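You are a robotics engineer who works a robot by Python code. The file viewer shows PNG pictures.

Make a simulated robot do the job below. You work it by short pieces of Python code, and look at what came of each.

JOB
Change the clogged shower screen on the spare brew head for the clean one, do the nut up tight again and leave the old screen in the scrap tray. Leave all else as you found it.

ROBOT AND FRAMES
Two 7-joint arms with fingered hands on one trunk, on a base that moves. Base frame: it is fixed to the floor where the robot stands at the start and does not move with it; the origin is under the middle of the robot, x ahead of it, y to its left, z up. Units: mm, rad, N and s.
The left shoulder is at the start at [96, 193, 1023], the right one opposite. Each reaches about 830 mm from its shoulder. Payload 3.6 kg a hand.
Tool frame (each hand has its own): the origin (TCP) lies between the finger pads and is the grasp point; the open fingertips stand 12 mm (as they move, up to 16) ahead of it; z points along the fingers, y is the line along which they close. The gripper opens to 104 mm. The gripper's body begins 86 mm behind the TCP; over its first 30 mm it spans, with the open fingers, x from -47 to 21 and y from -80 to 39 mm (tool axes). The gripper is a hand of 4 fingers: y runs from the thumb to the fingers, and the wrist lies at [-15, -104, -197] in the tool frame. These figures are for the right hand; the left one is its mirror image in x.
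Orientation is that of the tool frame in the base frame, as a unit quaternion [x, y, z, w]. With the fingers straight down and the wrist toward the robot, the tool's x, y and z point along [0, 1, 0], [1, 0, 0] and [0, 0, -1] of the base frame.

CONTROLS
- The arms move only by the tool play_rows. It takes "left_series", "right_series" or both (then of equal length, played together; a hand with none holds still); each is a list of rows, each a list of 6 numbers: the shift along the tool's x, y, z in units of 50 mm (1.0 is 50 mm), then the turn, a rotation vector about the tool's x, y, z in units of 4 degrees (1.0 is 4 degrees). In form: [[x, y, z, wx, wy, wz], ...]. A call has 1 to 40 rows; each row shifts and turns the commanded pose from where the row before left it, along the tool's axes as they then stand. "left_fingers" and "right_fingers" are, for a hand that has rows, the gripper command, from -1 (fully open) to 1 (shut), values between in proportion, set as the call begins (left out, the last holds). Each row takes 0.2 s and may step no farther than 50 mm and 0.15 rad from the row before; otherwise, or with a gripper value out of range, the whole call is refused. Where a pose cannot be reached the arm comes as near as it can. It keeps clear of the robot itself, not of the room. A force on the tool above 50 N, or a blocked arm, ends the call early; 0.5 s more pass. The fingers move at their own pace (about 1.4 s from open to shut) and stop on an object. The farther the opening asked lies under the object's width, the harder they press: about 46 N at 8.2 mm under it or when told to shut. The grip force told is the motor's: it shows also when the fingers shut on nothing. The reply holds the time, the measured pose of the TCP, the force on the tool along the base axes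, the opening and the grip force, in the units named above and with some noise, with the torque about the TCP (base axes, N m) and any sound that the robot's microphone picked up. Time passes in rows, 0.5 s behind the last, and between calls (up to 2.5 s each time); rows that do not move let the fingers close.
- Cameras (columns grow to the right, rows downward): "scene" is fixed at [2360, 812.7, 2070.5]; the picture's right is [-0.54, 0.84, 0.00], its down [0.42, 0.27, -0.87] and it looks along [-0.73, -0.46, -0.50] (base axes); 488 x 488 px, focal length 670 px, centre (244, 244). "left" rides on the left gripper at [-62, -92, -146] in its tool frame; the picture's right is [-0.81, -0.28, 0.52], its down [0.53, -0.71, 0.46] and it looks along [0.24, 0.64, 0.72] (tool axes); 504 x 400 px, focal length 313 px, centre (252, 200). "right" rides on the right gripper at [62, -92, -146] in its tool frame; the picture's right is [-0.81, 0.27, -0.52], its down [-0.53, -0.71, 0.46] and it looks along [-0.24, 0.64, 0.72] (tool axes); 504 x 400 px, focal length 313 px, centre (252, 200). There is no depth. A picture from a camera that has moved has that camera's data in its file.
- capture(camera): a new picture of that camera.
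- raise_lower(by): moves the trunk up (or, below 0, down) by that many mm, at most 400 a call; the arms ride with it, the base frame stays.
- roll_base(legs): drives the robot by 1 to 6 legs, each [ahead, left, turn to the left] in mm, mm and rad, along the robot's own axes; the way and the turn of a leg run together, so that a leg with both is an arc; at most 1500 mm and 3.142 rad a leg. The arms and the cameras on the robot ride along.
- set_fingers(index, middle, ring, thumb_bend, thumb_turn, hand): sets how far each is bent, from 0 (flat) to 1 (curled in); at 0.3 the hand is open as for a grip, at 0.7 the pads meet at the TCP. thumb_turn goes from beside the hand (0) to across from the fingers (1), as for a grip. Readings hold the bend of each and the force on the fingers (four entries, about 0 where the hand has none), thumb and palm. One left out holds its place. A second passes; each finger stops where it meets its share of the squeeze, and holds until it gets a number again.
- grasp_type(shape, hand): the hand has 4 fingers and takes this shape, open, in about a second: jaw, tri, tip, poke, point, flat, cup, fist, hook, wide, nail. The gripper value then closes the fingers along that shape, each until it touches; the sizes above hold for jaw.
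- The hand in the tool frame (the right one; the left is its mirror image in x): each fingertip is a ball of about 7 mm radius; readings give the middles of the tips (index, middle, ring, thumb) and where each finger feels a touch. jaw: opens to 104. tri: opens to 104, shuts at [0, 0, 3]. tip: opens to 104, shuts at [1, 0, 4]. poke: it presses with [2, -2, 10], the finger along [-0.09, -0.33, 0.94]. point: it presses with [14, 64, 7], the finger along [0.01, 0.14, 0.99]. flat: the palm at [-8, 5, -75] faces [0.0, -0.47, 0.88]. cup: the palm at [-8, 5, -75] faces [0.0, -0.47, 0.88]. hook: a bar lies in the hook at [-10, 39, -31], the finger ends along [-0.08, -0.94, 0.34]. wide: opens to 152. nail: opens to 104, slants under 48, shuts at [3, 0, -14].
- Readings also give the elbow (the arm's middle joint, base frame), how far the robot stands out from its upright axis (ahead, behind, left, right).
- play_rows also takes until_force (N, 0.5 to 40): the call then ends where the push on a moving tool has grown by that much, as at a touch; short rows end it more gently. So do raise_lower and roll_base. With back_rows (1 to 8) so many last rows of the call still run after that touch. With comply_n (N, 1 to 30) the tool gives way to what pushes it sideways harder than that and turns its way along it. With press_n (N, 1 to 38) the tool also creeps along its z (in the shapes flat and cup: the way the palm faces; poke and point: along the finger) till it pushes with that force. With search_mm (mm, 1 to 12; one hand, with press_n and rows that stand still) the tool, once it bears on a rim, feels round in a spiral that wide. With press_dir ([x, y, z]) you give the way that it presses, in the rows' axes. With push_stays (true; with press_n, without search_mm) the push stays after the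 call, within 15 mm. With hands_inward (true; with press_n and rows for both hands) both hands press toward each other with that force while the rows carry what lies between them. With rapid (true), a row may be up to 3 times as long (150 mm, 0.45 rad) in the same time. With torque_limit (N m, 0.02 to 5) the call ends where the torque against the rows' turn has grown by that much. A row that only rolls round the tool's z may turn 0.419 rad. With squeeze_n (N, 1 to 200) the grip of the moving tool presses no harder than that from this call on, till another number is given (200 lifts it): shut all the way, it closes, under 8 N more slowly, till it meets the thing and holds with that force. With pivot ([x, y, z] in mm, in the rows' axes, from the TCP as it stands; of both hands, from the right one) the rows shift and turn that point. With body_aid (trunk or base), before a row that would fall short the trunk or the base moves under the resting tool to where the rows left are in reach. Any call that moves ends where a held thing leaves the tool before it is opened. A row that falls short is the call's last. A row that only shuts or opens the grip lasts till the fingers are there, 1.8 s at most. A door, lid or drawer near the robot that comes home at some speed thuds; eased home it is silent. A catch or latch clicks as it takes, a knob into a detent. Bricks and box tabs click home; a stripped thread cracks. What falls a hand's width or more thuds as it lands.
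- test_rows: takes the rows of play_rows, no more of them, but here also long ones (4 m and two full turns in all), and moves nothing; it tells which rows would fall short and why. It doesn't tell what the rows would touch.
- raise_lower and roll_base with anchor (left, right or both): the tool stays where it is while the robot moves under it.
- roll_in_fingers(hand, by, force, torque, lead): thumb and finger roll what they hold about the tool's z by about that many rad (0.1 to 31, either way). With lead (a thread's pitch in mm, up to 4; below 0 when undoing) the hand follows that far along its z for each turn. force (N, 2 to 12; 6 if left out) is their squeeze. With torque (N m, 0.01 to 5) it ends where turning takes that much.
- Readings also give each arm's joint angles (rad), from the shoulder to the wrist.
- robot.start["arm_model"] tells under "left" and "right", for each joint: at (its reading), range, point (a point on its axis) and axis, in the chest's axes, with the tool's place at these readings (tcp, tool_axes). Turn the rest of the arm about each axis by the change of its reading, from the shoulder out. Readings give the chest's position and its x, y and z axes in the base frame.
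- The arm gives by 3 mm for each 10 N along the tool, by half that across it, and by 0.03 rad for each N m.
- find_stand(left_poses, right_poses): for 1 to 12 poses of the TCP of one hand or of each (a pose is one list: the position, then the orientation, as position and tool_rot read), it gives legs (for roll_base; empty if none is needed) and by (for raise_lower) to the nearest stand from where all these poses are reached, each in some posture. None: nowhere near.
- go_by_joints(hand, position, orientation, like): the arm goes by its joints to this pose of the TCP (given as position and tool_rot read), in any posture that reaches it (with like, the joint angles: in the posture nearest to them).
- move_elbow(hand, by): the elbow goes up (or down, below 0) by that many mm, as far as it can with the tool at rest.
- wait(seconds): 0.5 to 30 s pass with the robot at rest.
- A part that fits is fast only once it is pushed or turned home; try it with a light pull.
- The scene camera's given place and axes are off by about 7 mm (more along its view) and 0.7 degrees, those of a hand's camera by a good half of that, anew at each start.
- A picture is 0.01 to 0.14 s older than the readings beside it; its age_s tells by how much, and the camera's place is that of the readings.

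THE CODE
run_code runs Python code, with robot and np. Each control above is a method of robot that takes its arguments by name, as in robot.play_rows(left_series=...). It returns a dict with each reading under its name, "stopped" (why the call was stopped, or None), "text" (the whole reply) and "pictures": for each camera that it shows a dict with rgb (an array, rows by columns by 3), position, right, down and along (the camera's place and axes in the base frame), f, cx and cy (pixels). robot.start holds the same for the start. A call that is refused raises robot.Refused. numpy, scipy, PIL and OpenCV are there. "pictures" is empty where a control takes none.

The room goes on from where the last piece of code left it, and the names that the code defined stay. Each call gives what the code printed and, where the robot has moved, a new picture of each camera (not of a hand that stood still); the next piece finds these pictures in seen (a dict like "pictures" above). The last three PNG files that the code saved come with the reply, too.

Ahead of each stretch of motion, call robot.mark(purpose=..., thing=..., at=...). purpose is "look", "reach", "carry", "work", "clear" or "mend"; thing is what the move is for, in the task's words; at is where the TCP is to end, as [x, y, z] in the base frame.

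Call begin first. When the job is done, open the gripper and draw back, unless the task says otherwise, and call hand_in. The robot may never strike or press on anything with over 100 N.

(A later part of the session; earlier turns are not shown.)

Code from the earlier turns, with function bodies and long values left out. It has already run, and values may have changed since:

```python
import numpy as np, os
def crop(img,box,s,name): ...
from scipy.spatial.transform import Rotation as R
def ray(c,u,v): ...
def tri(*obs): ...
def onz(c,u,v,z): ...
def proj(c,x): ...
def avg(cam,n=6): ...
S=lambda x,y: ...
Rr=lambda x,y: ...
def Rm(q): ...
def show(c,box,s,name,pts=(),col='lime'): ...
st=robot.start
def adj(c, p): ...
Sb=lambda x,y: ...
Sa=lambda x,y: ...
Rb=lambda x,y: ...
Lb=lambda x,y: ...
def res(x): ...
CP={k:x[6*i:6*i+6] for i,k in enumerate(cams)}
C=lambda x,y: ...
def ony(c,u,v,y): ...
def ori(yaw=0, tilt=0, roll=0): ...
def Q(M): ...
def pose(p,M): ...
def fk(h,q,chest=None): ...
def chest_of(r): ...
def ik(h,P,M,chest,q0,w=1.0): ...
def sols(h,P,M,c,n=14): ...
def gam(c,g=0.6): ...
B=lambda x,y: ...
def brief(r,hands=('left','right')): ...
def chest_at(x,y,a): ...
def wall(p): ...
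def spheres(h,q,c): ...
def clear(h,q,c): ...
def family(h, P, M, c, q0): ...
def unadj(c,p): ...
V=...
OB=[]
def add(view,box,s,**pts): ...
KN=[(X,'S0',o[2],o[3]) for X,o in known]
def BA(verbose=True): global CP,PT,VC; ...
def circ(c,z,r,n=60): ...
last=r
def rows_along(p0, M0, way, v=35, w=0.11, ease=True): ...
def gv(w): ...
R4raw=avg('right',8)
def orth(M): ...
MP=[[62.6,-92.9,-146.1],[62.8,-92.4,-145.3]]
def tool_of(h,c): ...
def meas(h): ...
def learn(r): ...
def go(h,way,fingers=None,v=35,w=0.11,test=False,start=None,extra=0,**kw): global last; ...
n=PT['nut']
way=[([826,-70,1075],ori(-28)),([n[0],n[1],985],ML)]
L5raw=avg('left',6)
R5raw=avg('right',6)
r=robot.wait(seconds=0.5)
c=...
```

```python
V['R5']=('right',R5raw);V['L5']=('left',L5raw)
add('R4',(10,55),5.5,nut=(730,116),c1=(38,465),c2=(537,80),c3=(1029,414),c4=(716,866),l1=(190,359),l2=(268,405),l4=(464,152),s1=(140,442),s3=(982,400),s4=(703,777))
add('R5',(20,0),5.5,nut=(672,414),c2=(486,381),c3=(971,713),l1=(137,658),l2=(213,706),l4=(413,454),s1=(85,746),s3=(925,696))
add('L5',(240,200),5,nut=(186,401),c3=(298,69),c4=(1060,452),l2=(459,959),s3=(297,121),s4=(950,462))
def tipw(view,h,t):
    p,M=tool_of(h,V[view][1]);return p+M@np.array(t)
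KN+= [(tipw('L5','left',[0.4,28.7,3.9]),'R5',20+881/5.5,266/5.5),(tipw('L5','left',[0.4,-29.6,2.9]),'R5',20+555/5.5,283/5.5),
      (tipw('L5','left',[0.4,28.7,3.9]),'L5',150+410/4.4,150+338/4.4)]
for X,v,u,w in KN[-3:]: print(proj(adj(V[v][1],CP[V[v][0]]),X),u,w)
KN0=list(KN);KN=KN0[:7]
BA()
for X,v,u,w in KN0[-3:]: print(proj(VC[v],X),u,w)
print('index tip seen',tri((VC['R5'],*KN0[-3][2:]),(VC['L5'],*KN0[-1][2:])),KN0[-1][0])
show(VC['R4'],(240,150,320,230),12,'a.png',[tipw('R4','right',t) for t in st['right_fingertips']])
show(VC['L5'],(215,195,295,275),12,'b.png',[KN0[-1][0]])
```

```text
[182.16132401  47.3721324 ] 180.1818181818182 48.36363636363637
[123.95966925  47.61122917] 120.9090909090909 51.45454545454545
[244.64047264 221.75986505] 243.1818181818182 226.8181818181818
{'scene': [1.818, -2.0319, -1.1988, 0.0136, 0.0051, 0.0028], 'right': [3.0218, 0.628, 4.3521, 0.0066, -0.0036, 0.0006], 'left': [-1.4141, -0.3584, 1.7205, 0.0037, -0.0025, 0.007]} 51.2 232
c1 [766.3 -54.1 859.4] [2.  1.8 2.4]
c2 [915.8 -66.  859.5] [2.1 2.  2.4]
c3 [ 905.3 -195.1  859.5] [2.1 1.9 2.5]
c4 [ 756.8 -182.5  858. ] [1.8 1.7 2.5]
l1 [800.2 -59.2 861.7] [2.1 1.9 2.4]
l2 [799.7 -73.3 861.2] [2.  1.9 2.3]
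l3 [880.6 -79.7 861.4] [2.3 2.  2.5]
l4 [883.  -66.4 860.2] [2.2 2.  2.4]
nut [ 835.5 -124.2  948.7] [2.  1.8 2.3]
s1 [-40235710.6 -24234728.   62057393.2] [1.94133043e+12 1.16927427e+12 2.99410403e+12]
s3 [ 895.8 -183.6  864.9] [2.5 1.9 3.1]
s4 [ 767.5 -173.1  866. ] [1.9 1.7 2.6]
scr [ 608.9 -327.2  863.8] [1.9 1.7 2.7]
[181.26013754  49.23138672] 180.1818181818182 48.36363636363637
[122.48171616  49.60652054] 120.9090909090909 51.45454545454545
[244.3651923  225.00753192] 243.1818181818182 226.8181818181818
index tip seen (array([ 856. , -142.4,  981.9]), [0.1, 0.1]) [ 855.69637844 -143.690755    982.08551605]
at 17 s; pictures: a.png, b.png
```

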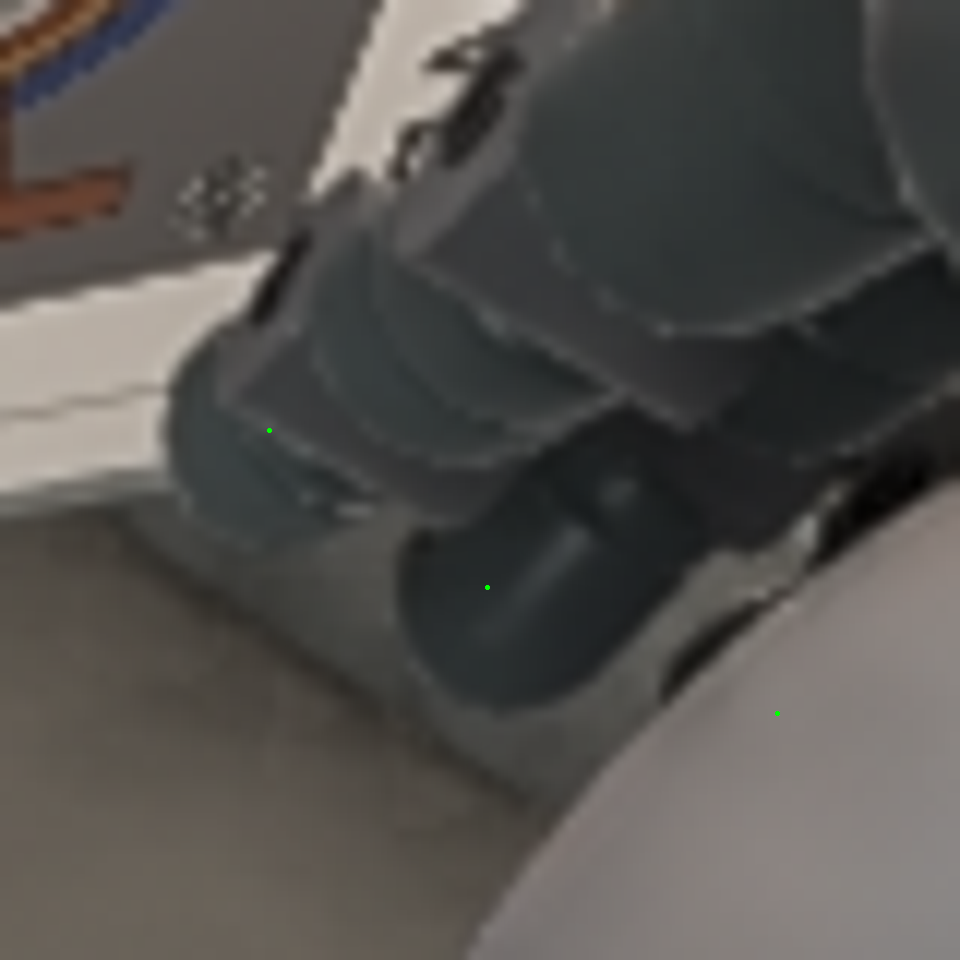

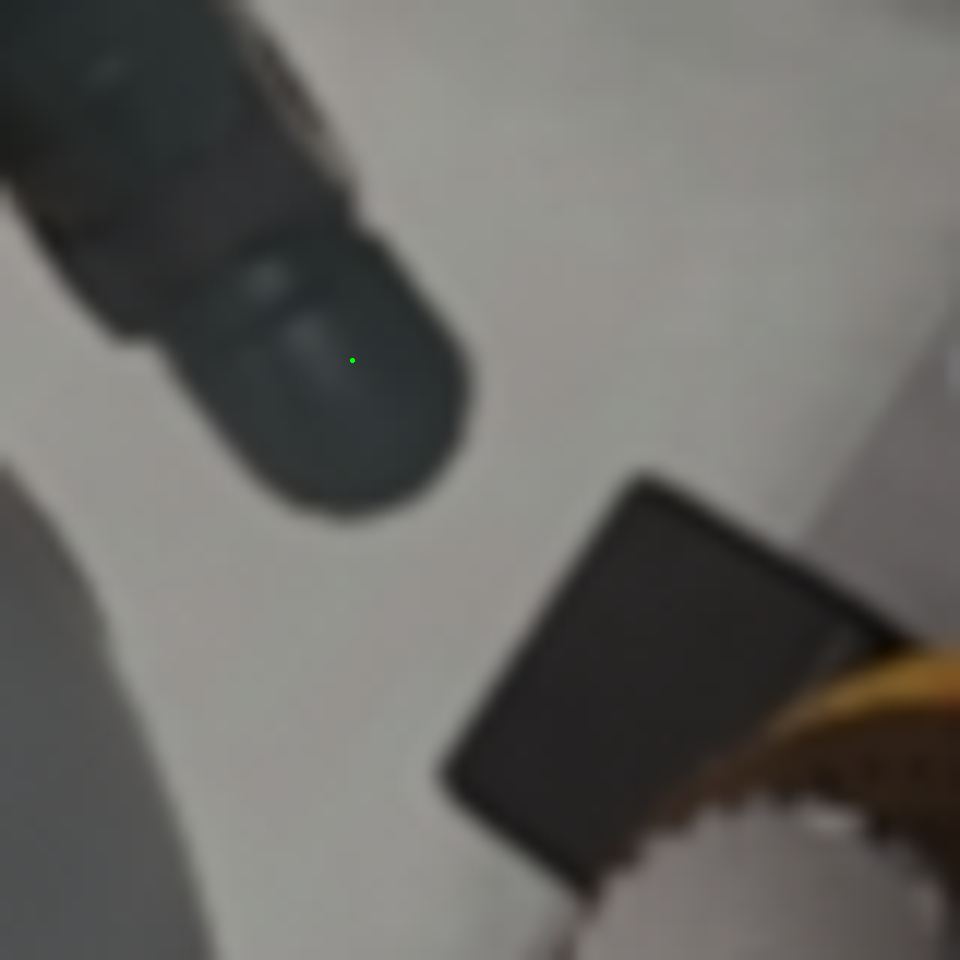

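```python
OB[:]=[o for o in OB if o[0]!='s1']
BA(False);n=PT['nut'];print(n)
p0,M0=meas('left')
seen_tool=np.array([856.0,-142.4,981.9])-M0@[0.4,28.7,3.9]
LOFF=seen_tool-p0;print(LOFF)
ML=ori(-42)
tgt=np.array([n[0],n[1],946.0])-ML@[0.4,-0.45,0]-LOFF
robot.mark(purpose='reach',thing='nut',at=tgt.tolist())
go('left',[(tgt+[0,0,18],ML),(tgt,ML)],fingers=gv(37),v=12,start=(p0,M0),until_force=4)
L6raw=avg('left',5);R6raw=avg('right',5);print(meas('left'),tgt)
L6=adj(L6raw,CP['left']);R6=adj(R6raw,CP['right'])
p,M=meas('left');tp=[p+LOFF+M@np.array(last['left_fingertips'][i]) for i in (0,3)]
show(L6,(190,180,330,320),7,'a.png',[n]+tp);show(R6,(90,30,200,130),9,'b.png',[n]+tp)
```

```text
[ 835.4301189  -124.18762643  948.64188748]
[ 0.36476642  0.95475602 -0.21608974]
stopped: None clock 19.4
left pos [834.4, -124.2, 945.2] yaw -42.2 z [ 0.004  0.002 -1.   ] F [-0.4, 0.7, -0.5] T [-0.03, -0.02, 0.0] w 36.1 g 0.0
   q [1.607, 0.021, -1.196, 1.091, 0.862, -1.086, 0.346] elbow [598.4, 190.9, 1116.0] ff [0.1, 0.1, 0.0, 0.0, 0.1, 0.0] tips [[0.4, 25.7, 4.2], [8.9, -3.9, -47.0], [24.9, -7.2, -55.4], [-0.2, -25.6, 3.3]]
base [235.9, 46.7, -0.078] out [666.0, 260.0, 260.0, 550.0] chest [273.9, 44.3, 1227.8] [0.9162, -0.0698, -0.3947] [-449.0, 87.0]
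left joints allow a turn about the tool's z of : [0.698, -1.222]
stops so far : 1
(array([ 834.70559482, -124.53611242,  945.83673939]), array([[ 6.69833348e-01,  7.42499907e-01,  4.14399577e-03],
       [ 7.42505106e-01, -6.69840284e-01,  4.02268295e-04],
       [ 3.07449947e-03,  2.80748530e-03, -9.99991333e-01]])) [ 835.13211541 -125.74074915  946.21608974]
at 19 s; pictures: scene, left, a.png, b.png
```

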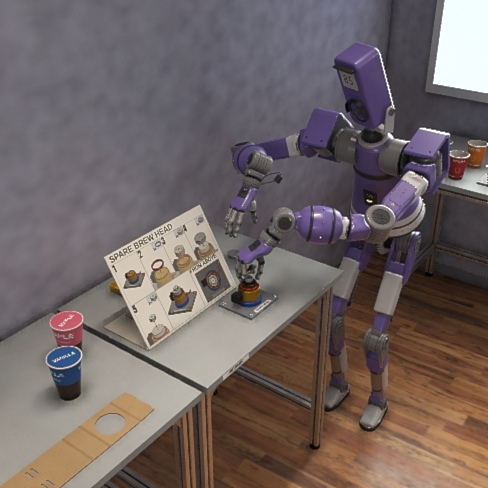

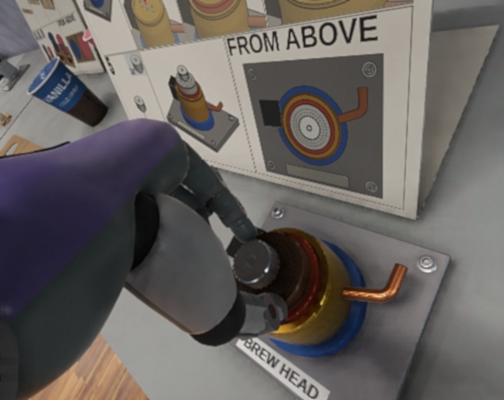

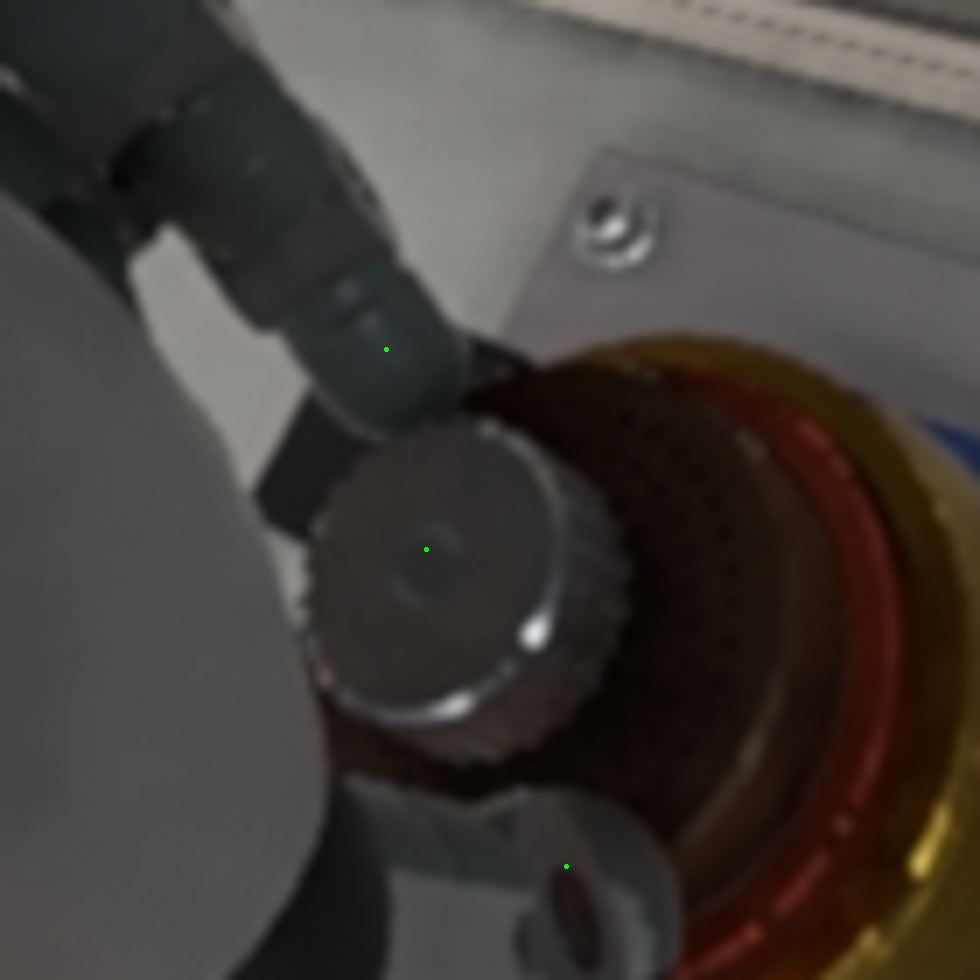

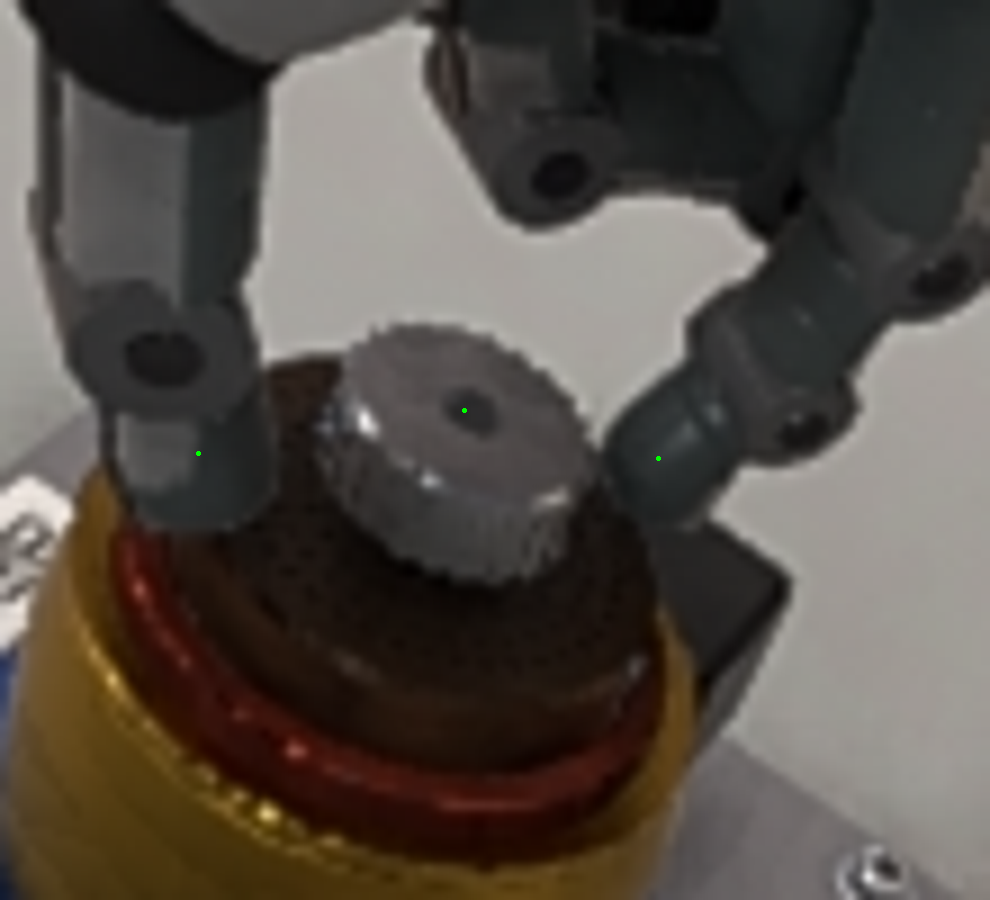

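```python
robot.mark(purpose='work',thing='nut',at=last['left_position'])
r=robot.play_rows(left_series=[[0]*6]*4,left_fingers=1,squeeze_n=25);brief(r,('left',));last=r
print(r['text'])
```

```text
stopped: None clock 21.2
left pos [835.9, -123.4, 944.7] yaw -41.9 z [ 0.004 -0.    -1.   ] F [2.4, 0.6, 0.5] T [-0.03, -0.03, 0.11] w 17.7 g 25.2
   q [1.607, 0.023, -1.196, 1.091, 0.859, -1.086, 0.347] elbow [598.4, 190.9, 1116.0] ff [23.9, 0.1, 0.1, 0.0, 22.8, 0.0] tips [[-0.9, 17.0, 3.9], [8.6, -2.9, -53.5], [24.5, -7.9, -62.5], [-1.2, -16.7, 3.1]]
base [235.9, 46.7, -0.078] out [667.0, 260.0, 260.0, 550.0] chest [274.2, 44.4, 1227.8] [0.9161, -0.0698, -0.3949] [-449.0, 87.0]
left joints allow a turn about the tool's z of : [0.698, -1.222]
stops so far : 1
clock: 21.2
left_position: [835.9, -123.4, 944.7]
left_tool_rot: [0.913, 0.407, 0.002, 0.001]
left_contact_force: [2.4, 0.6, 0.5]
left_mean force: [1.31, -0.1, -0.16]
left_wrist_torque: [-0.03, -0.03, 0.11]
left_width: 17.7
left_grasp_force: 25.2
left_shape: tip
left_bend: [0.61, 0.98, 1.0, 0.62, 1.0]
left_finger forces: [23.9, 0.1, 0.1, 0.0, 22.8, 0.0]
left_fingertips: [[-0.9, 17.0, 3.9], [8.6, -2.9, -53.5], [24.5, -7.9, -62.5], [-1.2, -16.7, 3.1]]
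left_touch: [[-1.7, 13.6, 4.4], -, -, [-1.2, -12.3, 2.8]]
left_joint angles: [1.607, 0.023, -1.196, 1.091, 0.859, -1.086, 0.347]
left_elbow: [598.4, 190.9, 1116.0]
right_position: [671.6, -245.0, 1015.3]
right_tool_rot: [0.737, 0.676, 0.002, -0.002]
right_contact_force: [0.2, 0.0, 0.2]
right_mean force: [-0.15, -0.04, -0.06]
right_wrist_torque: [0.04, 0.01, 0.02]
right_width: 103.8
right_grasp_force: 0.1
right_shape: jaw
right_bend: [0.3, 0.3, 0.3, 0.3, 0.97]
right_finger forces: [0.0, 0.0, 0.1, 0.0, 0.0, 0.0]
right_fingertips: [[6.6, 58.2, 2.8], [-9.9, 58.9, 4.1], [-28.0, 59.1, -0.5], [-0.5, -59.3, 1.8]]
right_joint angles: [1.073, 1.171, -0.564, 2.276, 0.918, -1.464, 0.873]
right_elbow: [358.0, -437.0, 1131.3]
left joints allow a turn about the tool's z of: [0.698, -1.222]
trunk travel left (down, up): [-449.0, 87.0]
robot x, y, heading: [235.9, 46.7, -0.078]
stands out: [667.0, 260.0, 260.0, 550.0]
chest position: [274.2, 44.4, 1227.8]
chest axes: [[0.9161, -0.0698, -0.3949], [0.0759, 0.9971, -0.0001], [0.3937, -0.0299, 0.9187]]
stops so far: 1
at 21 s; pictures: scene, left
```

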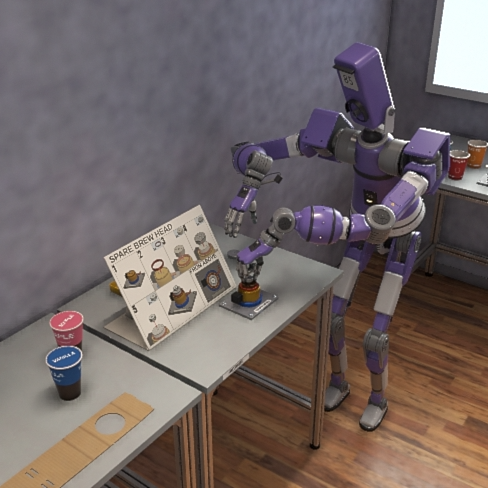

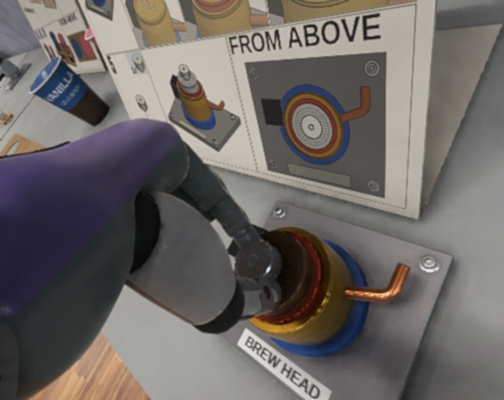

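```python
def tq(r,h='left'):
    M=Rm(r[h+'_tool_rot'])
    print(r['clock'],'yaw',round(np.degrees(np.arctan2(M[1,1],M[0,1])),1),'T',r[h+'_wrist_torque'],'F',r[h+'_contact_force'],'pos',r[h+'_position'],'w',r[h+'_width'],'tips',r[h+'_fingertips'][0],r[h+'_fingertips'][3],r['stopped'],[ (k,r[k]) for k in r if 'sound' in k or 'heard' in k])
T=[]
for i in range(5):
    r=robot.play_rows(left_series=[[0,0,0,0,0,-0.6]]*2,pivot=[-1,0,0],torque_limit=0.9);tq(r);last=r
    T.append(r['left_wrist_torque'][2])
    if r['stopped'] or (len(T)>1 and min(T)<-0.08 and T[-1]>0.6*min(T)): break
```

```text
21.9 yaw -37.4 T [-0.02, 0.0, 0.08] F [1.5, -0.1, 0.5] pos [835.5, -124.8, 944.4] w 17.1 tips [-0.9, 17.0, 3.9] [-1.1, -16.0, 3.2] None []
23.1 yaw -32.6 T [-0.07, -0.04, 0.02] F [3.1, -2.3, -0.2] pos [835.4, -124.7, 944.3] w 17.1 tips [-0.9, 17.0, 3.9] [0.7, -15.3, 1.9] None []
23.8 yaw -27.9 T [-0.04, -0.04, -0.02] F [1.3, -0.7, 0.5] pos [835.7, -124.6, 944.5] w 17.0 tips [-0.6, 16.4, 3.3] [0.7, -15.3, 1.9] None []
24.7 yaw -22.7 T [-0.09, -0.04, -0.06] F [4.1, -2.1, -0.1] pos [835.4, -124.3, 944.4] w 17.4 tips [-1.6, 17.1, 3.2] [0.7, -15.3, 1.9] None []
25.4 yaw -18.1 T [-0.01, -0.05, -0.05] F [2.0, 1.2, -0.5] pos [835.1, -122.8, 945.5] w 17.0 tips [-0.9, 16.5, 4.3] [-1.2, -15.9, 2.1] None []
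at 25 s; pictures: scene, left
```

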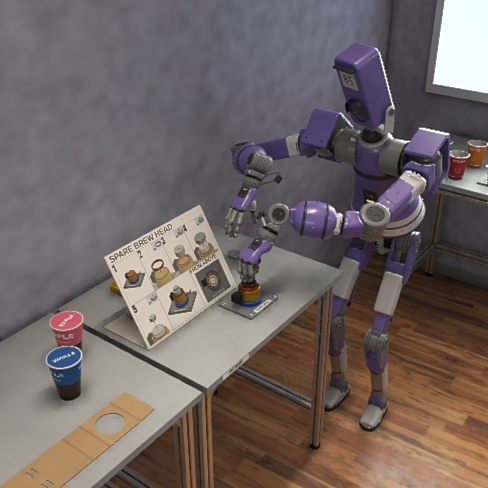

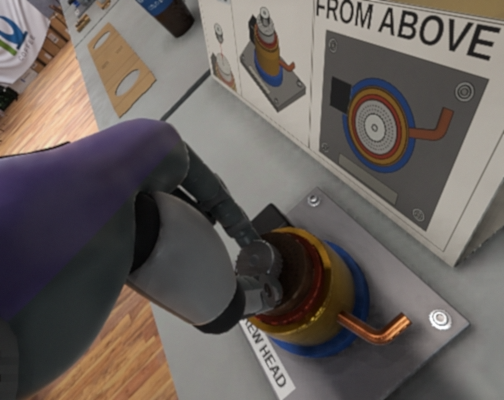

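```python
R7=adj(avg('right',8),CP['right']);L7=adj(avg('left',6),CP['left'])
show(gam(R6,.7),(110,50,180,110),14,'a.png');show(gam(R7,.7),(110,50,180,110),14,'b.png');show(gam(L7,.6),(210,210,310,320),9,'c.png')
print(last['text'])
```

```text
clock: 25.4
left_position: [835.1, -122.8, 945.5]
left_tool_rot: [0.81, 0.587, 0.001, 0.001]
left_contact_force: [2.0, 1.2, -0.5]
left_wrist_torque: [-0.01, -0.05, -0.05]
left_width: 17.0
left_grasp_force: 25.8
left_shape: tip
left_bend: [0.62, 1.0, 1.0, 0.62, 1.0]
left_finger forces: [22.8, 0.0, 0.0, 0.1, 21.3, 0.1]
left_fingertips: [[-0.9, 16.5, 4.3], [8.7, -1.6, -58.3], [25.2, -4.2, -65.4], [-1.2, -15.9, 2.1]]
left_touch: [[-0.6, 13.3, 3.9], -, -, [-0.7, -11.8, 1.3]]
left_joint angles: [1.625, -0.03, -1.267, 1.122, 0.628, -1.248, 0.883]
left_elbow: [596.4, 173.3, 1123.0]
right_position: [671.8, -245.3, 1015.6]
right_tool_rot: [0.737, 0.676, 0.002, -0.002]
right_contact_force: [0.3, -0.2, -0.3]
right_wrist_torque: [0.0, 0.0, -0.01]
right_width: 103.8
right_grasp_force: 0.0
right_shape: jaw
right_bend: [0.3, 0.3, 0.3, 0.3, 0.97]
right_finger forces: [0.0, 0.0, 0.1, 0.1, 0.1, 0.0]
right_fingertips: [[6.6, 58.2, 2.8], [-9.9, 58.9, 4.1], [-28.0, 59.1, -0.5], [-0.5, -59.3, 1.8]]
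right_joint angles: [1.073, 1.171, -0.562, 2.278, 0.918, -1.466, 0.873]
right_elbow: [358.0, -437.0, 1131.3]
left joints allow a turn about the tool's z of: [1.222, -0.873]
trunk travel left (down, up): [-449.0, 87.0]
robot x, y, heading: [235.9, 46.7, -0.078]
stands out: [658.0, 260.0, 260.0, 550.0]
chest position: [272.9, 42.8, 1228.5]
chest axes: [[0.9162, -0.0697, -0.3947], [0.0759, 0.9971, 0.0], [0.3936, -0.03, 0.9188]]
stops so far: 1
at 25 s; pictures: a.png, b.png, c.png
```

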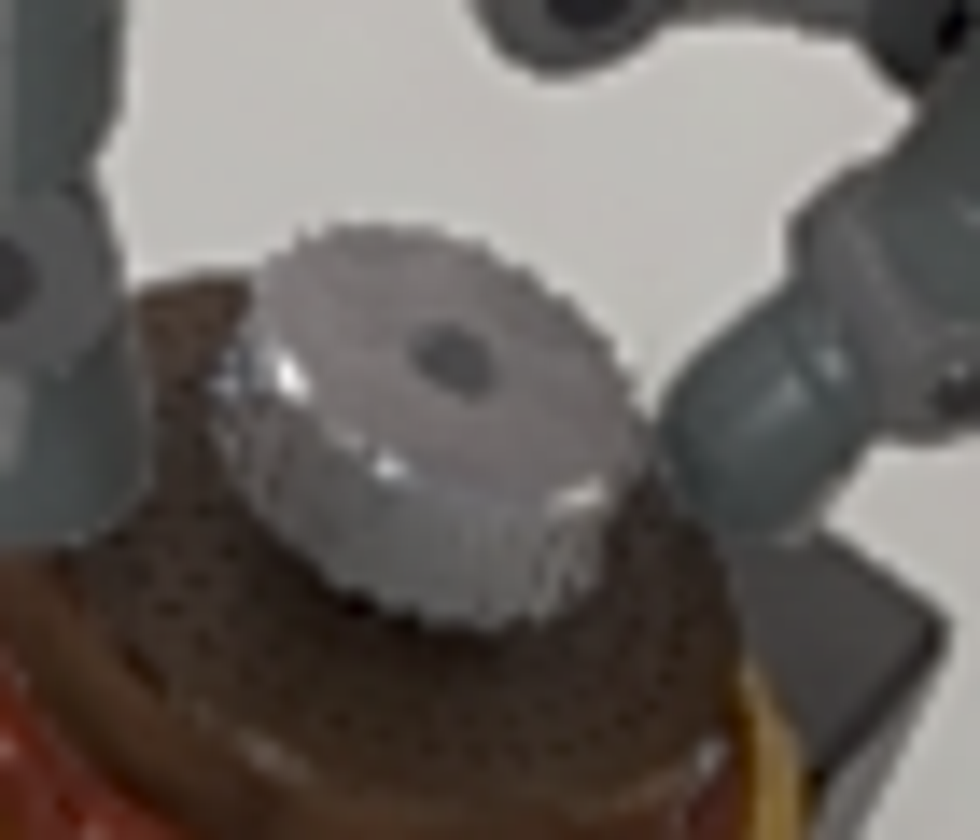

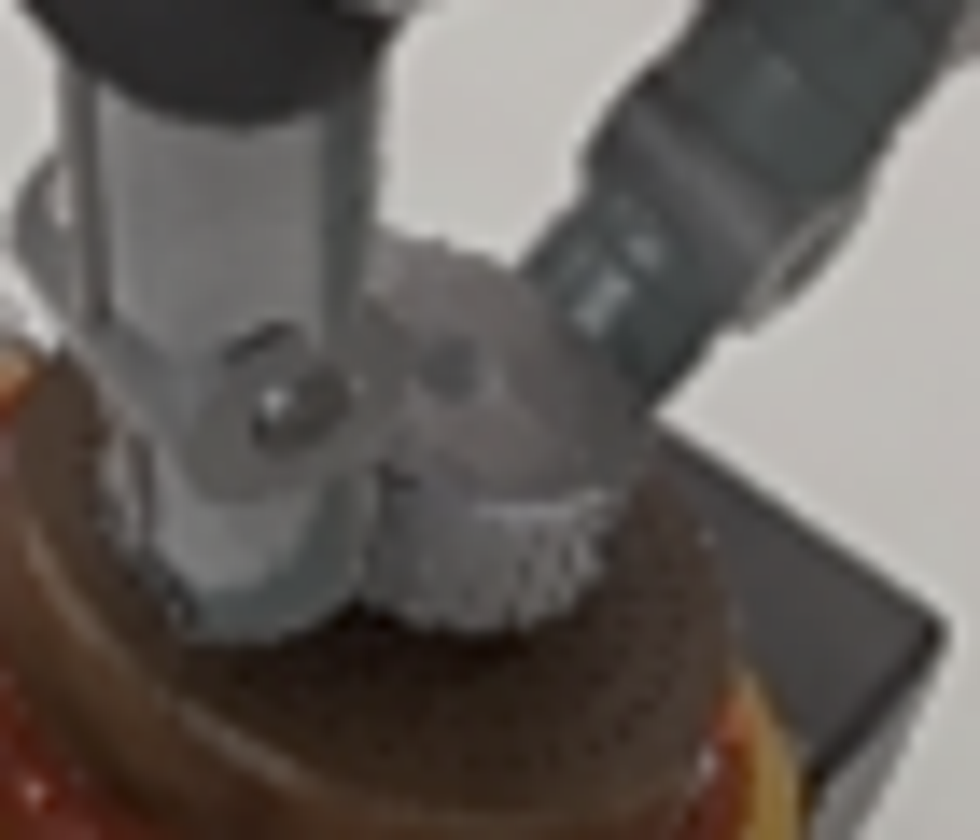

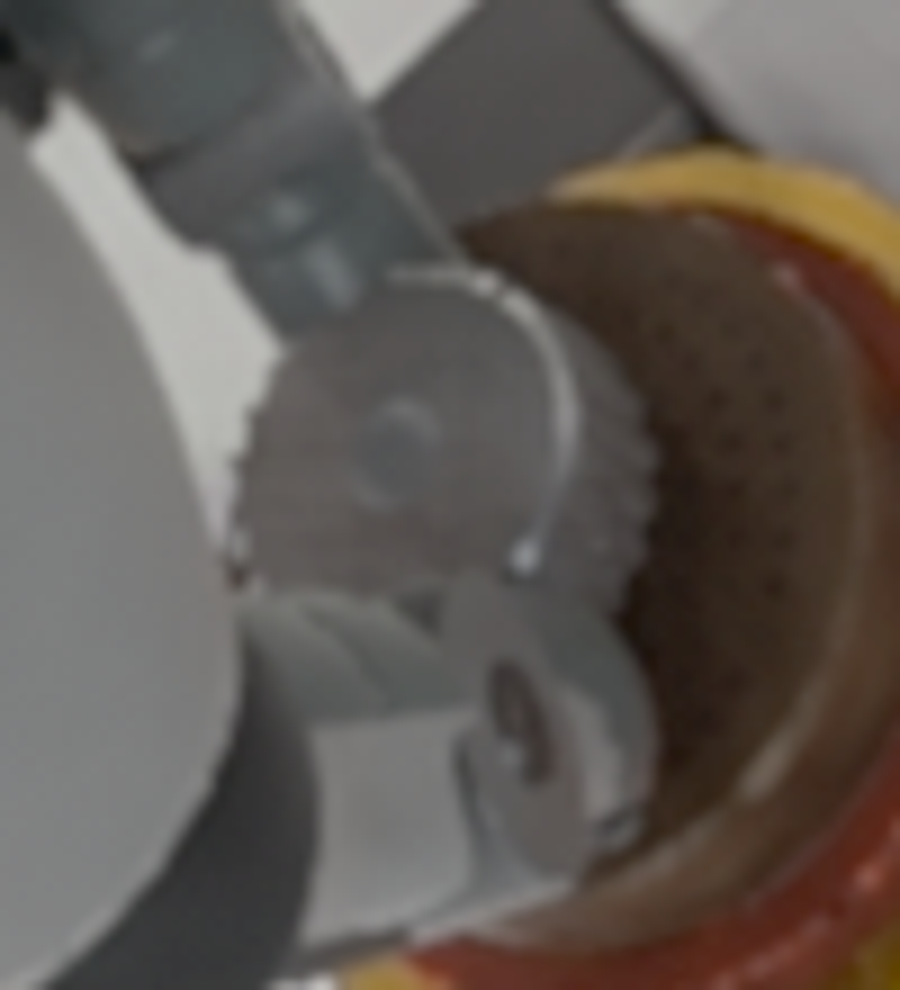

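```python
robot.mark(purpose='work',thing='nut',at=[835.4,-124.2,947.5])
r=robot.roll_in_fingers(hand='left',by=-12.57,force=9,lead=-1.0);last=r;brief(r,('left',))
R8=adj(avg('right',8),CP['right']);L8=adj(avg('left',6),CP['left'])
zs=[[n[0],n[1],n[2]+k] for k in (0,2,4,6)]
show(gam(R8,.7),(110,45,180,110),14,'b.png',zs);show(gam(L8,.6),(210,210,310,320),9,'c.png',zs)
```

```text
stopped: None clock 87.5
left pos [836.3, -124.2, 947.7] yaw 11.9 z [-0.002  0.004 -1.   ] F [-0.9, 0.4, 0.6] T [-0.02, -0.01, 0.0] w 27.2 g 0.1
   q [1.566, -0.26, -1.082, 0.892, 0.269, -1.532, 1.234] elbow [573.1, 110.0, 1113.9] ff [0.1, 0.0, 0.1, 0.1, 0.0, 0.0] tips [[-0.2, 21.0, 3.9], [7.9, -2.8, -47.7], [25.3, -7.6, -54.6], [-1.0, -21.8, 3.1]]
base [235.9, 46.7, -0.078] out [660.0, 260.0, 260.0, 550.0] chest [273.8, 45.3, 1229.8] [0.9169, -0.0698, -0.3929] [-450.0, 86.0]
stops so far : 1
fingers rolled : -5.934
strokes : 7
at 88 s; pictures: scene, left, b.png, c.png
```

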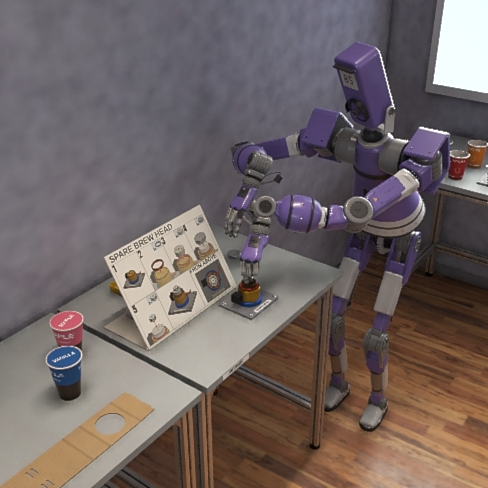

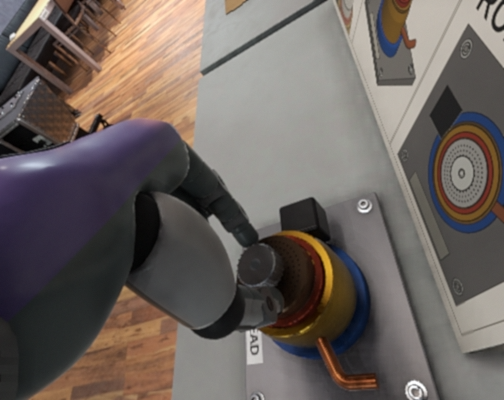

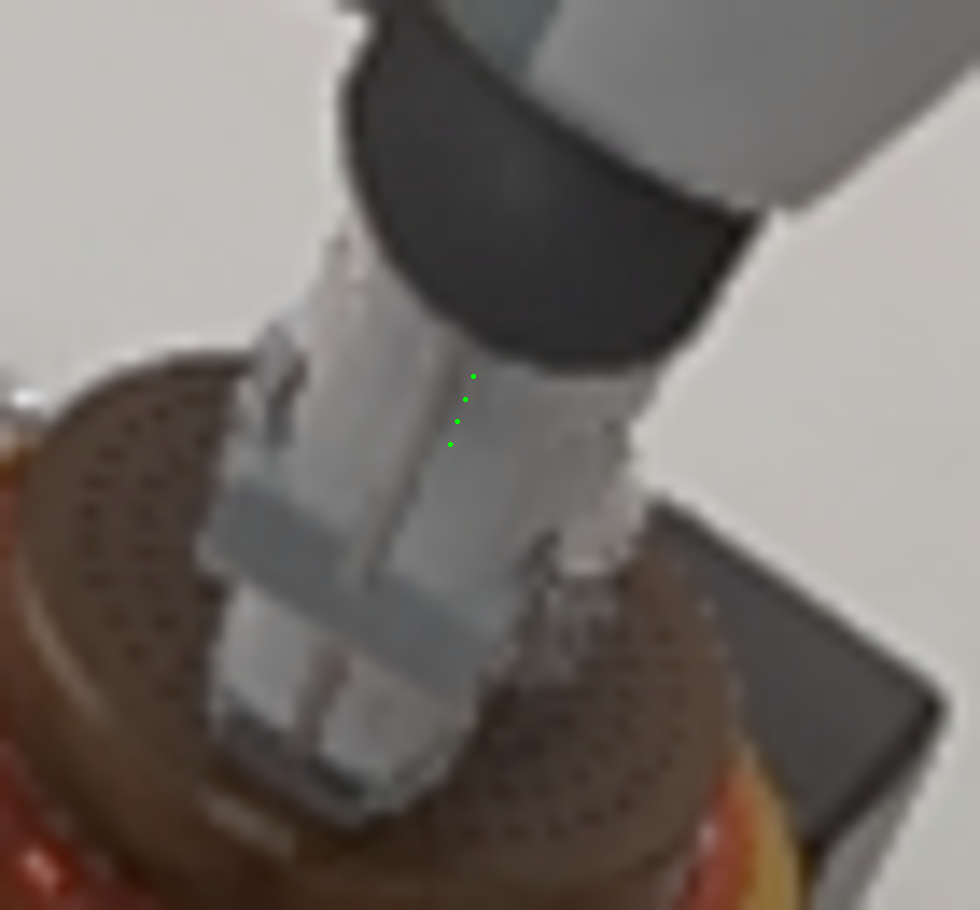

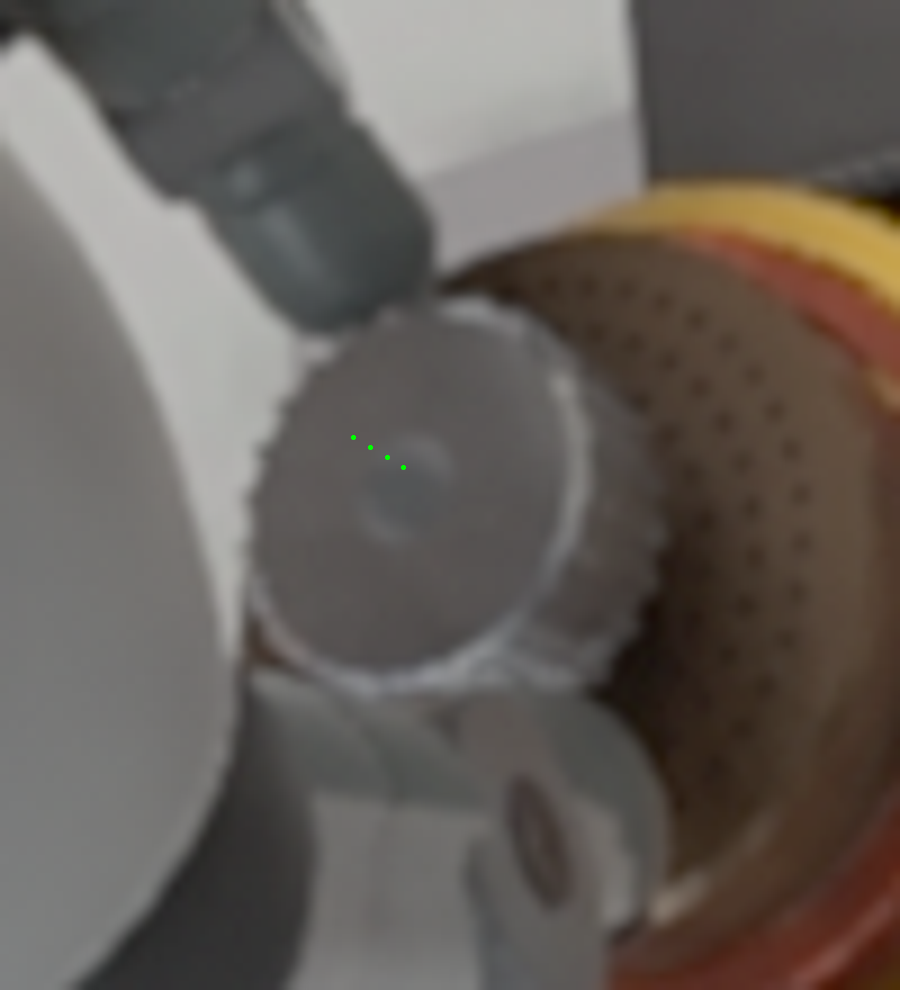

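```python
print(last['text'])
S8=adj(avg('scene',4),CP['scene']);show(S8,(205,170,305,320),7,'a.png')
show(R8,(0,0,504,400),2,'b.png')
```

```text
clock: 87.5
left_position: [836.3, -124.2, 947.7]
left_tool_rot: [0.63, 0.777, 0.001, -0.002]
left_contact_force: [-0.9, 0.4, 0.6]
left_mean force: [0.27, -0.21, -0.14]
left_wrist_torque: [-0.02, -0.01, 0.0]
left_width: 27.2
left_grasp_force: 0.1
left_shape: tip
left_bend: [0.58, 0.94, 0.95, 0.59, 1.0]
left_finger forces: [0.1, 0.0, 0.1, 0.1, 0.0, 0.0]
left_fingertips: [[-0.2, 21.0, 3.9], [7.9, -2.8, -47.7], [25.3, -7.6, -54.6], [-1.0, -21.8, 3.1]]
left_joint angles: [1.566, -0.26, -1.082, 0.892, 0.269, -1.532, 1.234]
left_elbow: [573.1, 110.0, 1113.9]
right_position: [670.3, -245.7, 1015.7]
right_tool_rot: [0.737, 0.676, 0.002, -0.002]
right_contact_force: [1.0, 0.1, 0.3]
right_mean force: [-0.05, -0.08, -0.09]
right_wrist_torque: [0.03, -0.01, -0.04]
right_width: 103.8
right_grasp_force: 0.0
right_shape: jaw
right_bend: [0.3, 0.3, 0.3, 0.3, 0.97]
right_finger forces: [0.0, 0.0, 0.0, 0.0, 0.0, 0.0]
right_fingertips: [[6.6, 58.2, 2.8], [-9.9, 58.9, 4.1], [-28.0, 59.1, -0.5], [-0.5, -59.3, 1.8]]
right_joint angles: [1.072, 1.169, -0.564, 2.274, 0.916, -1.464, 0.871]
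right_elbow: [360.3, -440.3, 1131.2]
trunk travel left (down, up): [-450.0, 86.0]
robot x, y, heading: [235.9, 46.7, -0.078]
stands out: [660.0, 260.0, 260.0, 550.0]
chest position: [273.8, 45.3, 1229.8]
chest axes: [[0.9169, -0.0698, -0.3929], [0.076, 0.9971, 0.0], [0.3918, -0.0298, 0.9196]]
stops so far: 1
fingers rolled: -5.934
strokes: 7
at 88 s; pictures: a.png, b.png
```

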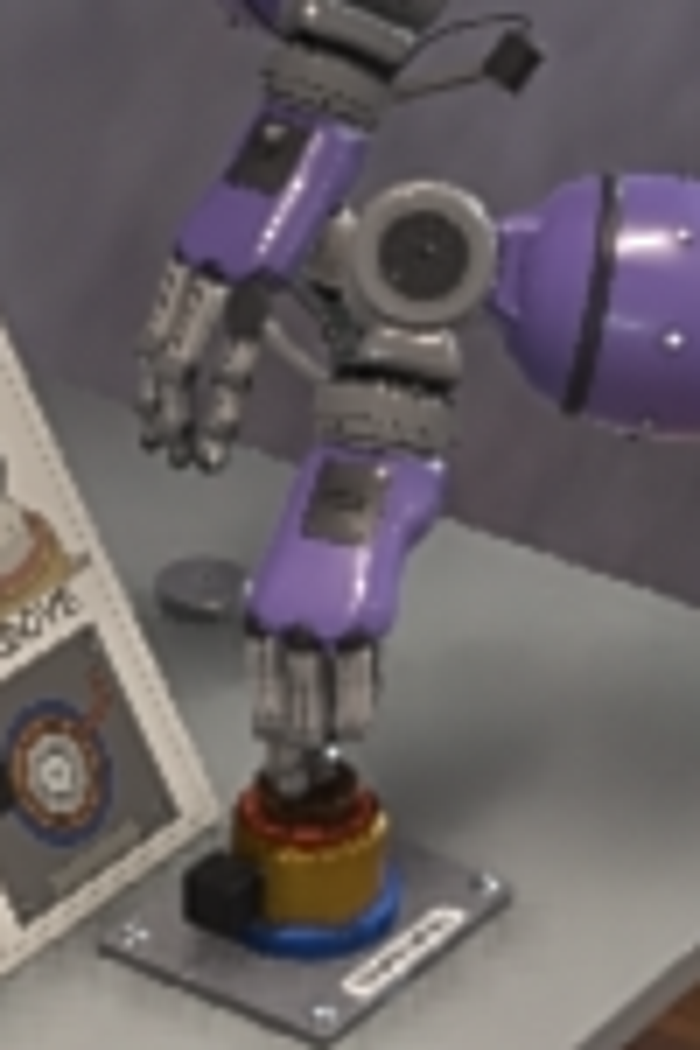

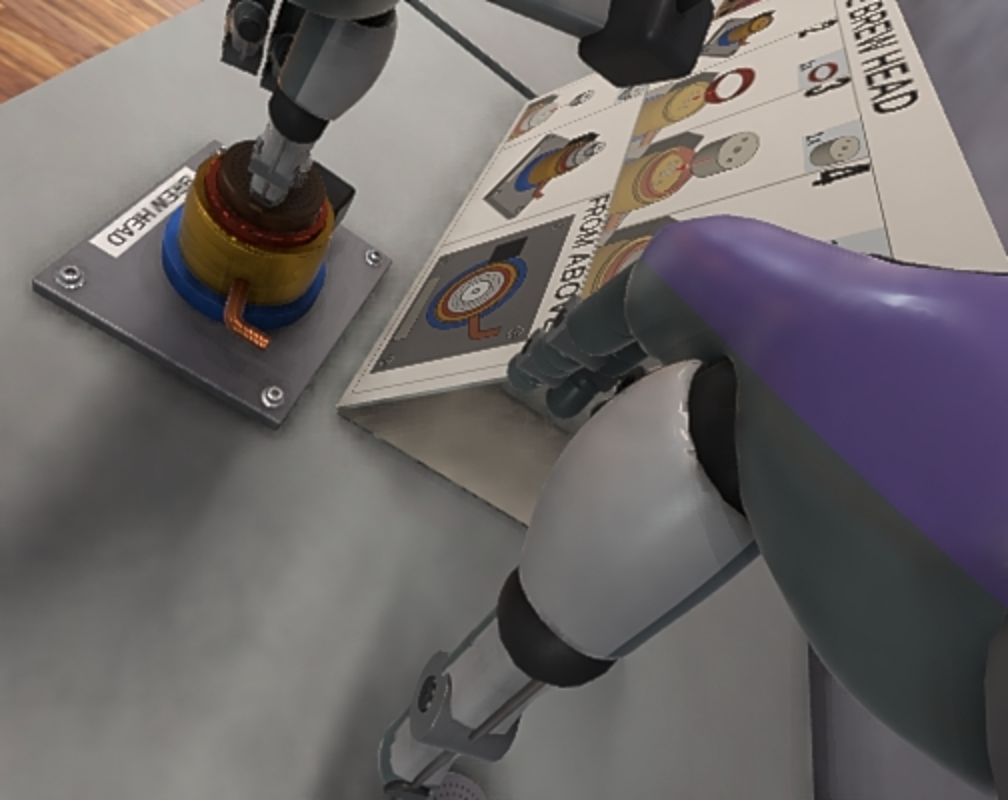

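```python
show(gam(L6,.7),(220,190,460,400),4.6,'a.png');show(gam(L8,.7),(220,180,450,400),4.6,'b.png')
```

```text
at 88 s; pictures: a.png, b.png
```

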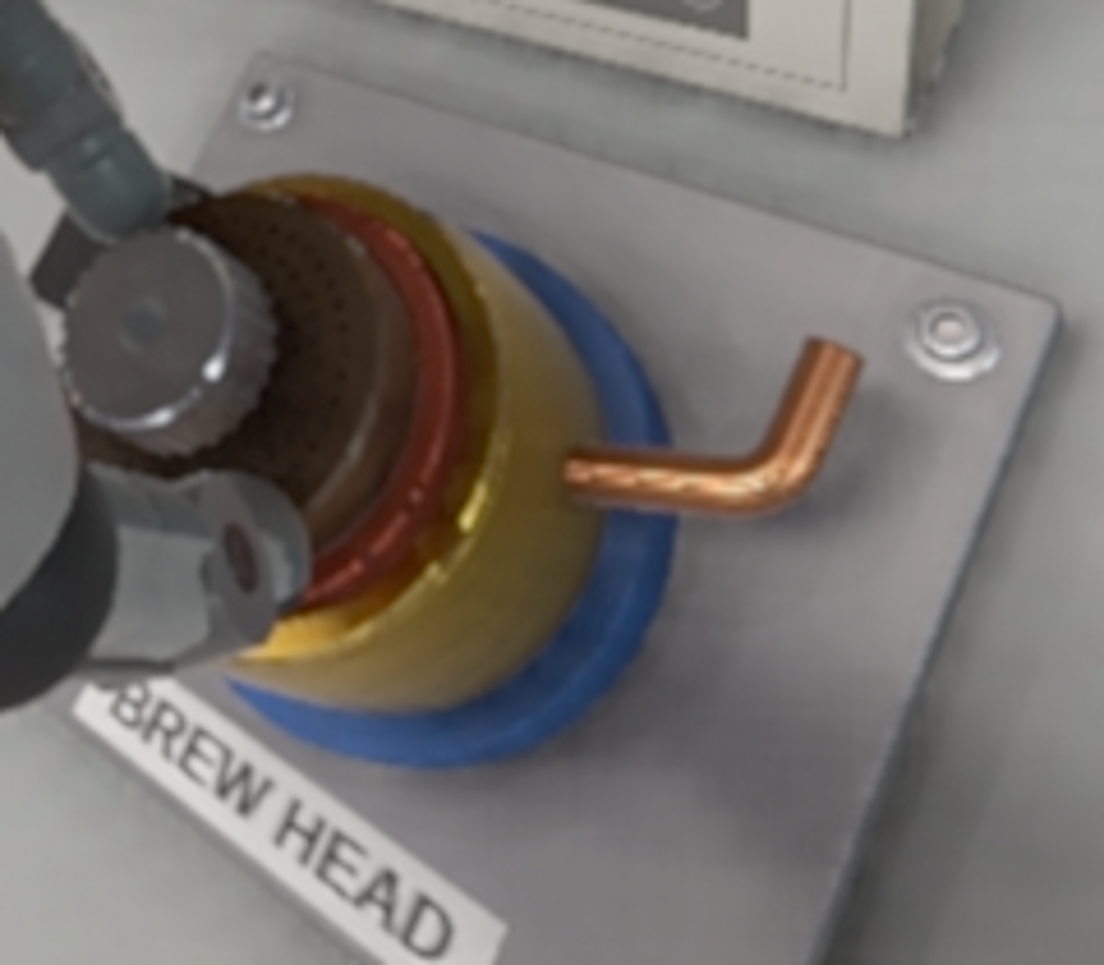

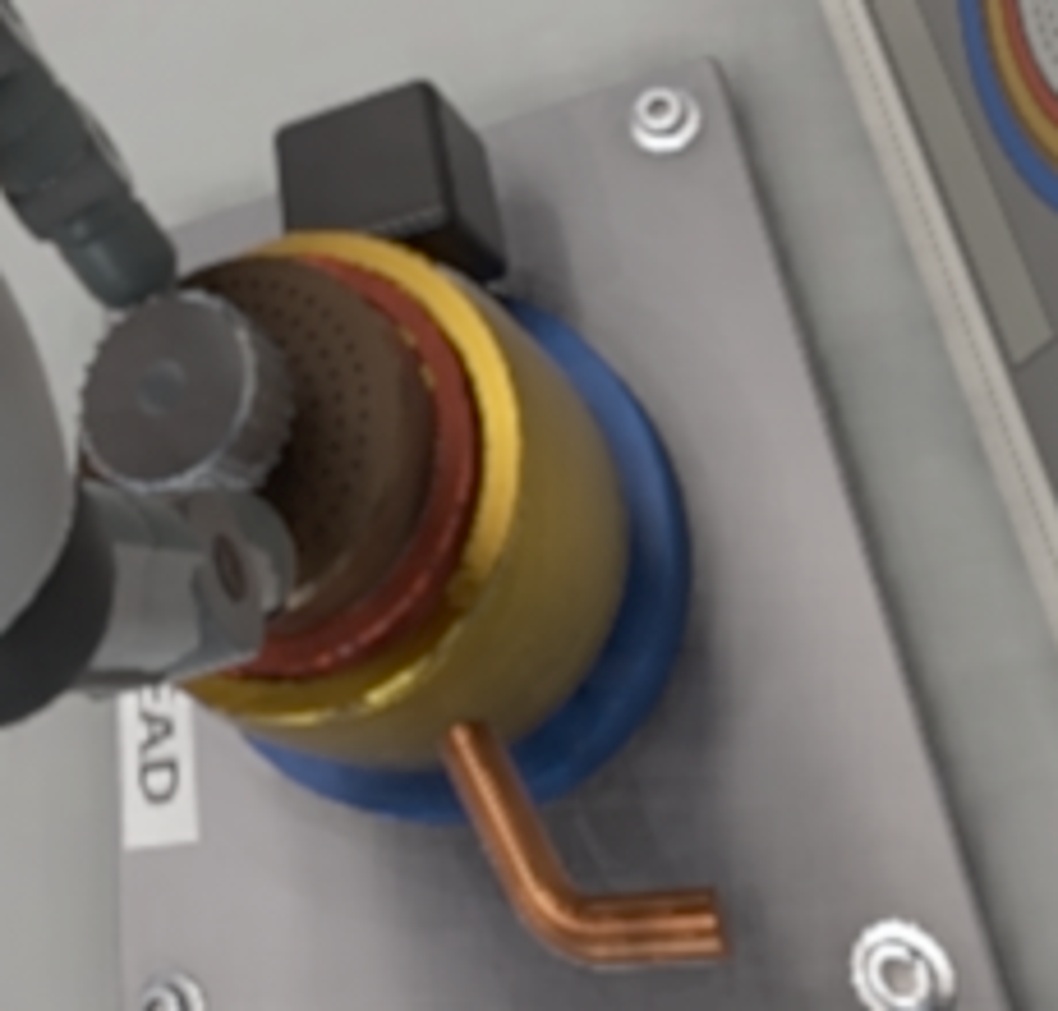

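```python
def yaw_of(r,h='left'):
    M=Rm(r[h+'_tool_rot']);return np.degrees(np.arctan2(M[1,1],M[0,1]))
def turn_rows(deg,dz=0.,step=13.,shift=(0,0)):
    # deg>0: anticlockwise from above; dz>0: up; shift in tool x,y at the start
    k=max(2,int(np.ceil(abs(deg)/step))+1);wt=np.ones(k);wt[0]=wt[-1]=.5;wt/=wt.sum()
    rows=[];a=0
    for w_ in wt:
        s=R.from_euler('z',a,degrees=True).as_matrix()[:2,:2]@np.array(shift)*w_
        rows.append([float(s[0]/50),float(s[1]/50),float(-dz*w_/50),0,0,float(-deg*w_/4)]);a+=deg*w_
    return rows
Z6=[[0.]*6]
def line(r,h='left'):
    print(r['clock'],'yaw %.1f'%yaw_of(r,h),'pos',r[h+'_position'],'Fm',r.get(h+'_mean force'),'F',r[h+'_contact_force'],'T',r[h+'_wrist_torque'],'w',r[h+'_width'],'touch',r.get(h+'_touch'),r['stopped'],{k:r[k] for k in r if not k.startswith(('left','right')) and k not in ('stopped','text','clock','pictures','robot x, y, heading','stands out','chest position','chest axes','trunk travel left (down, up)','stops so far')})
def back(deg,dz=0,shift=(0,0)):
    global last
    last=robot.play_rows(left_series=Z6+turn_rows(deg,dz,18,shift),left_fingers=gv(33));line(last);return last
def stroke(deg,dz,sq=12,**kw):
    global last
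    last=robot.play_rows(left_series=Z6*3+turn_rows(deg,dz)+Z6*2,left_fingers=1,squeeze_n=sq,**kw);line(last);return last
print(robot.test_rows(left_series=turn_rows(-84))['text'])
back(-84,-0.5)
L9=adj(avg('left',4),CP['left']);R9=adj(avg('right',6),CP['right'])
zs=[[n[0],n[1],n[2]+k] for k in (0,2,4,6)]
show(gam(R9,.7),(110,45,180,110),14,'b.png',zs);show(gam(L9,.6),(210,210,310,320),9,'c.png',zs)
stroke(82,1.2)
```

```text
every row is in reach
left fingertips at the last pose, as now bent (base frame): [[843.0, -145.0, 944.0], [843.0, -119.0, 996.0], [858.0, -110.0, 1003.0], [830.0, -104.0, 945.0]]
89.8 yaw -72.1 pos [836.0, -125.0, 947.4] Fm None F [0.6, -0.5, 0.1] T [0.01, 0.0, -0.02] w 31.5 touch None None {}
93.2 yaw 9.8 pos [835.2, -124.7, 946.8] Fm [0.7, 0.62, -1.32] F [1.3, 0.5, -1.5] T [0.05, 0.01, -0.04] w 19.0 touch [[-0.8, 12.8, 4.9], None, None, [-0.7, -12.5, 2.6]] None {}
at 93 s; pictures: scene, left, b.png, c.png
```

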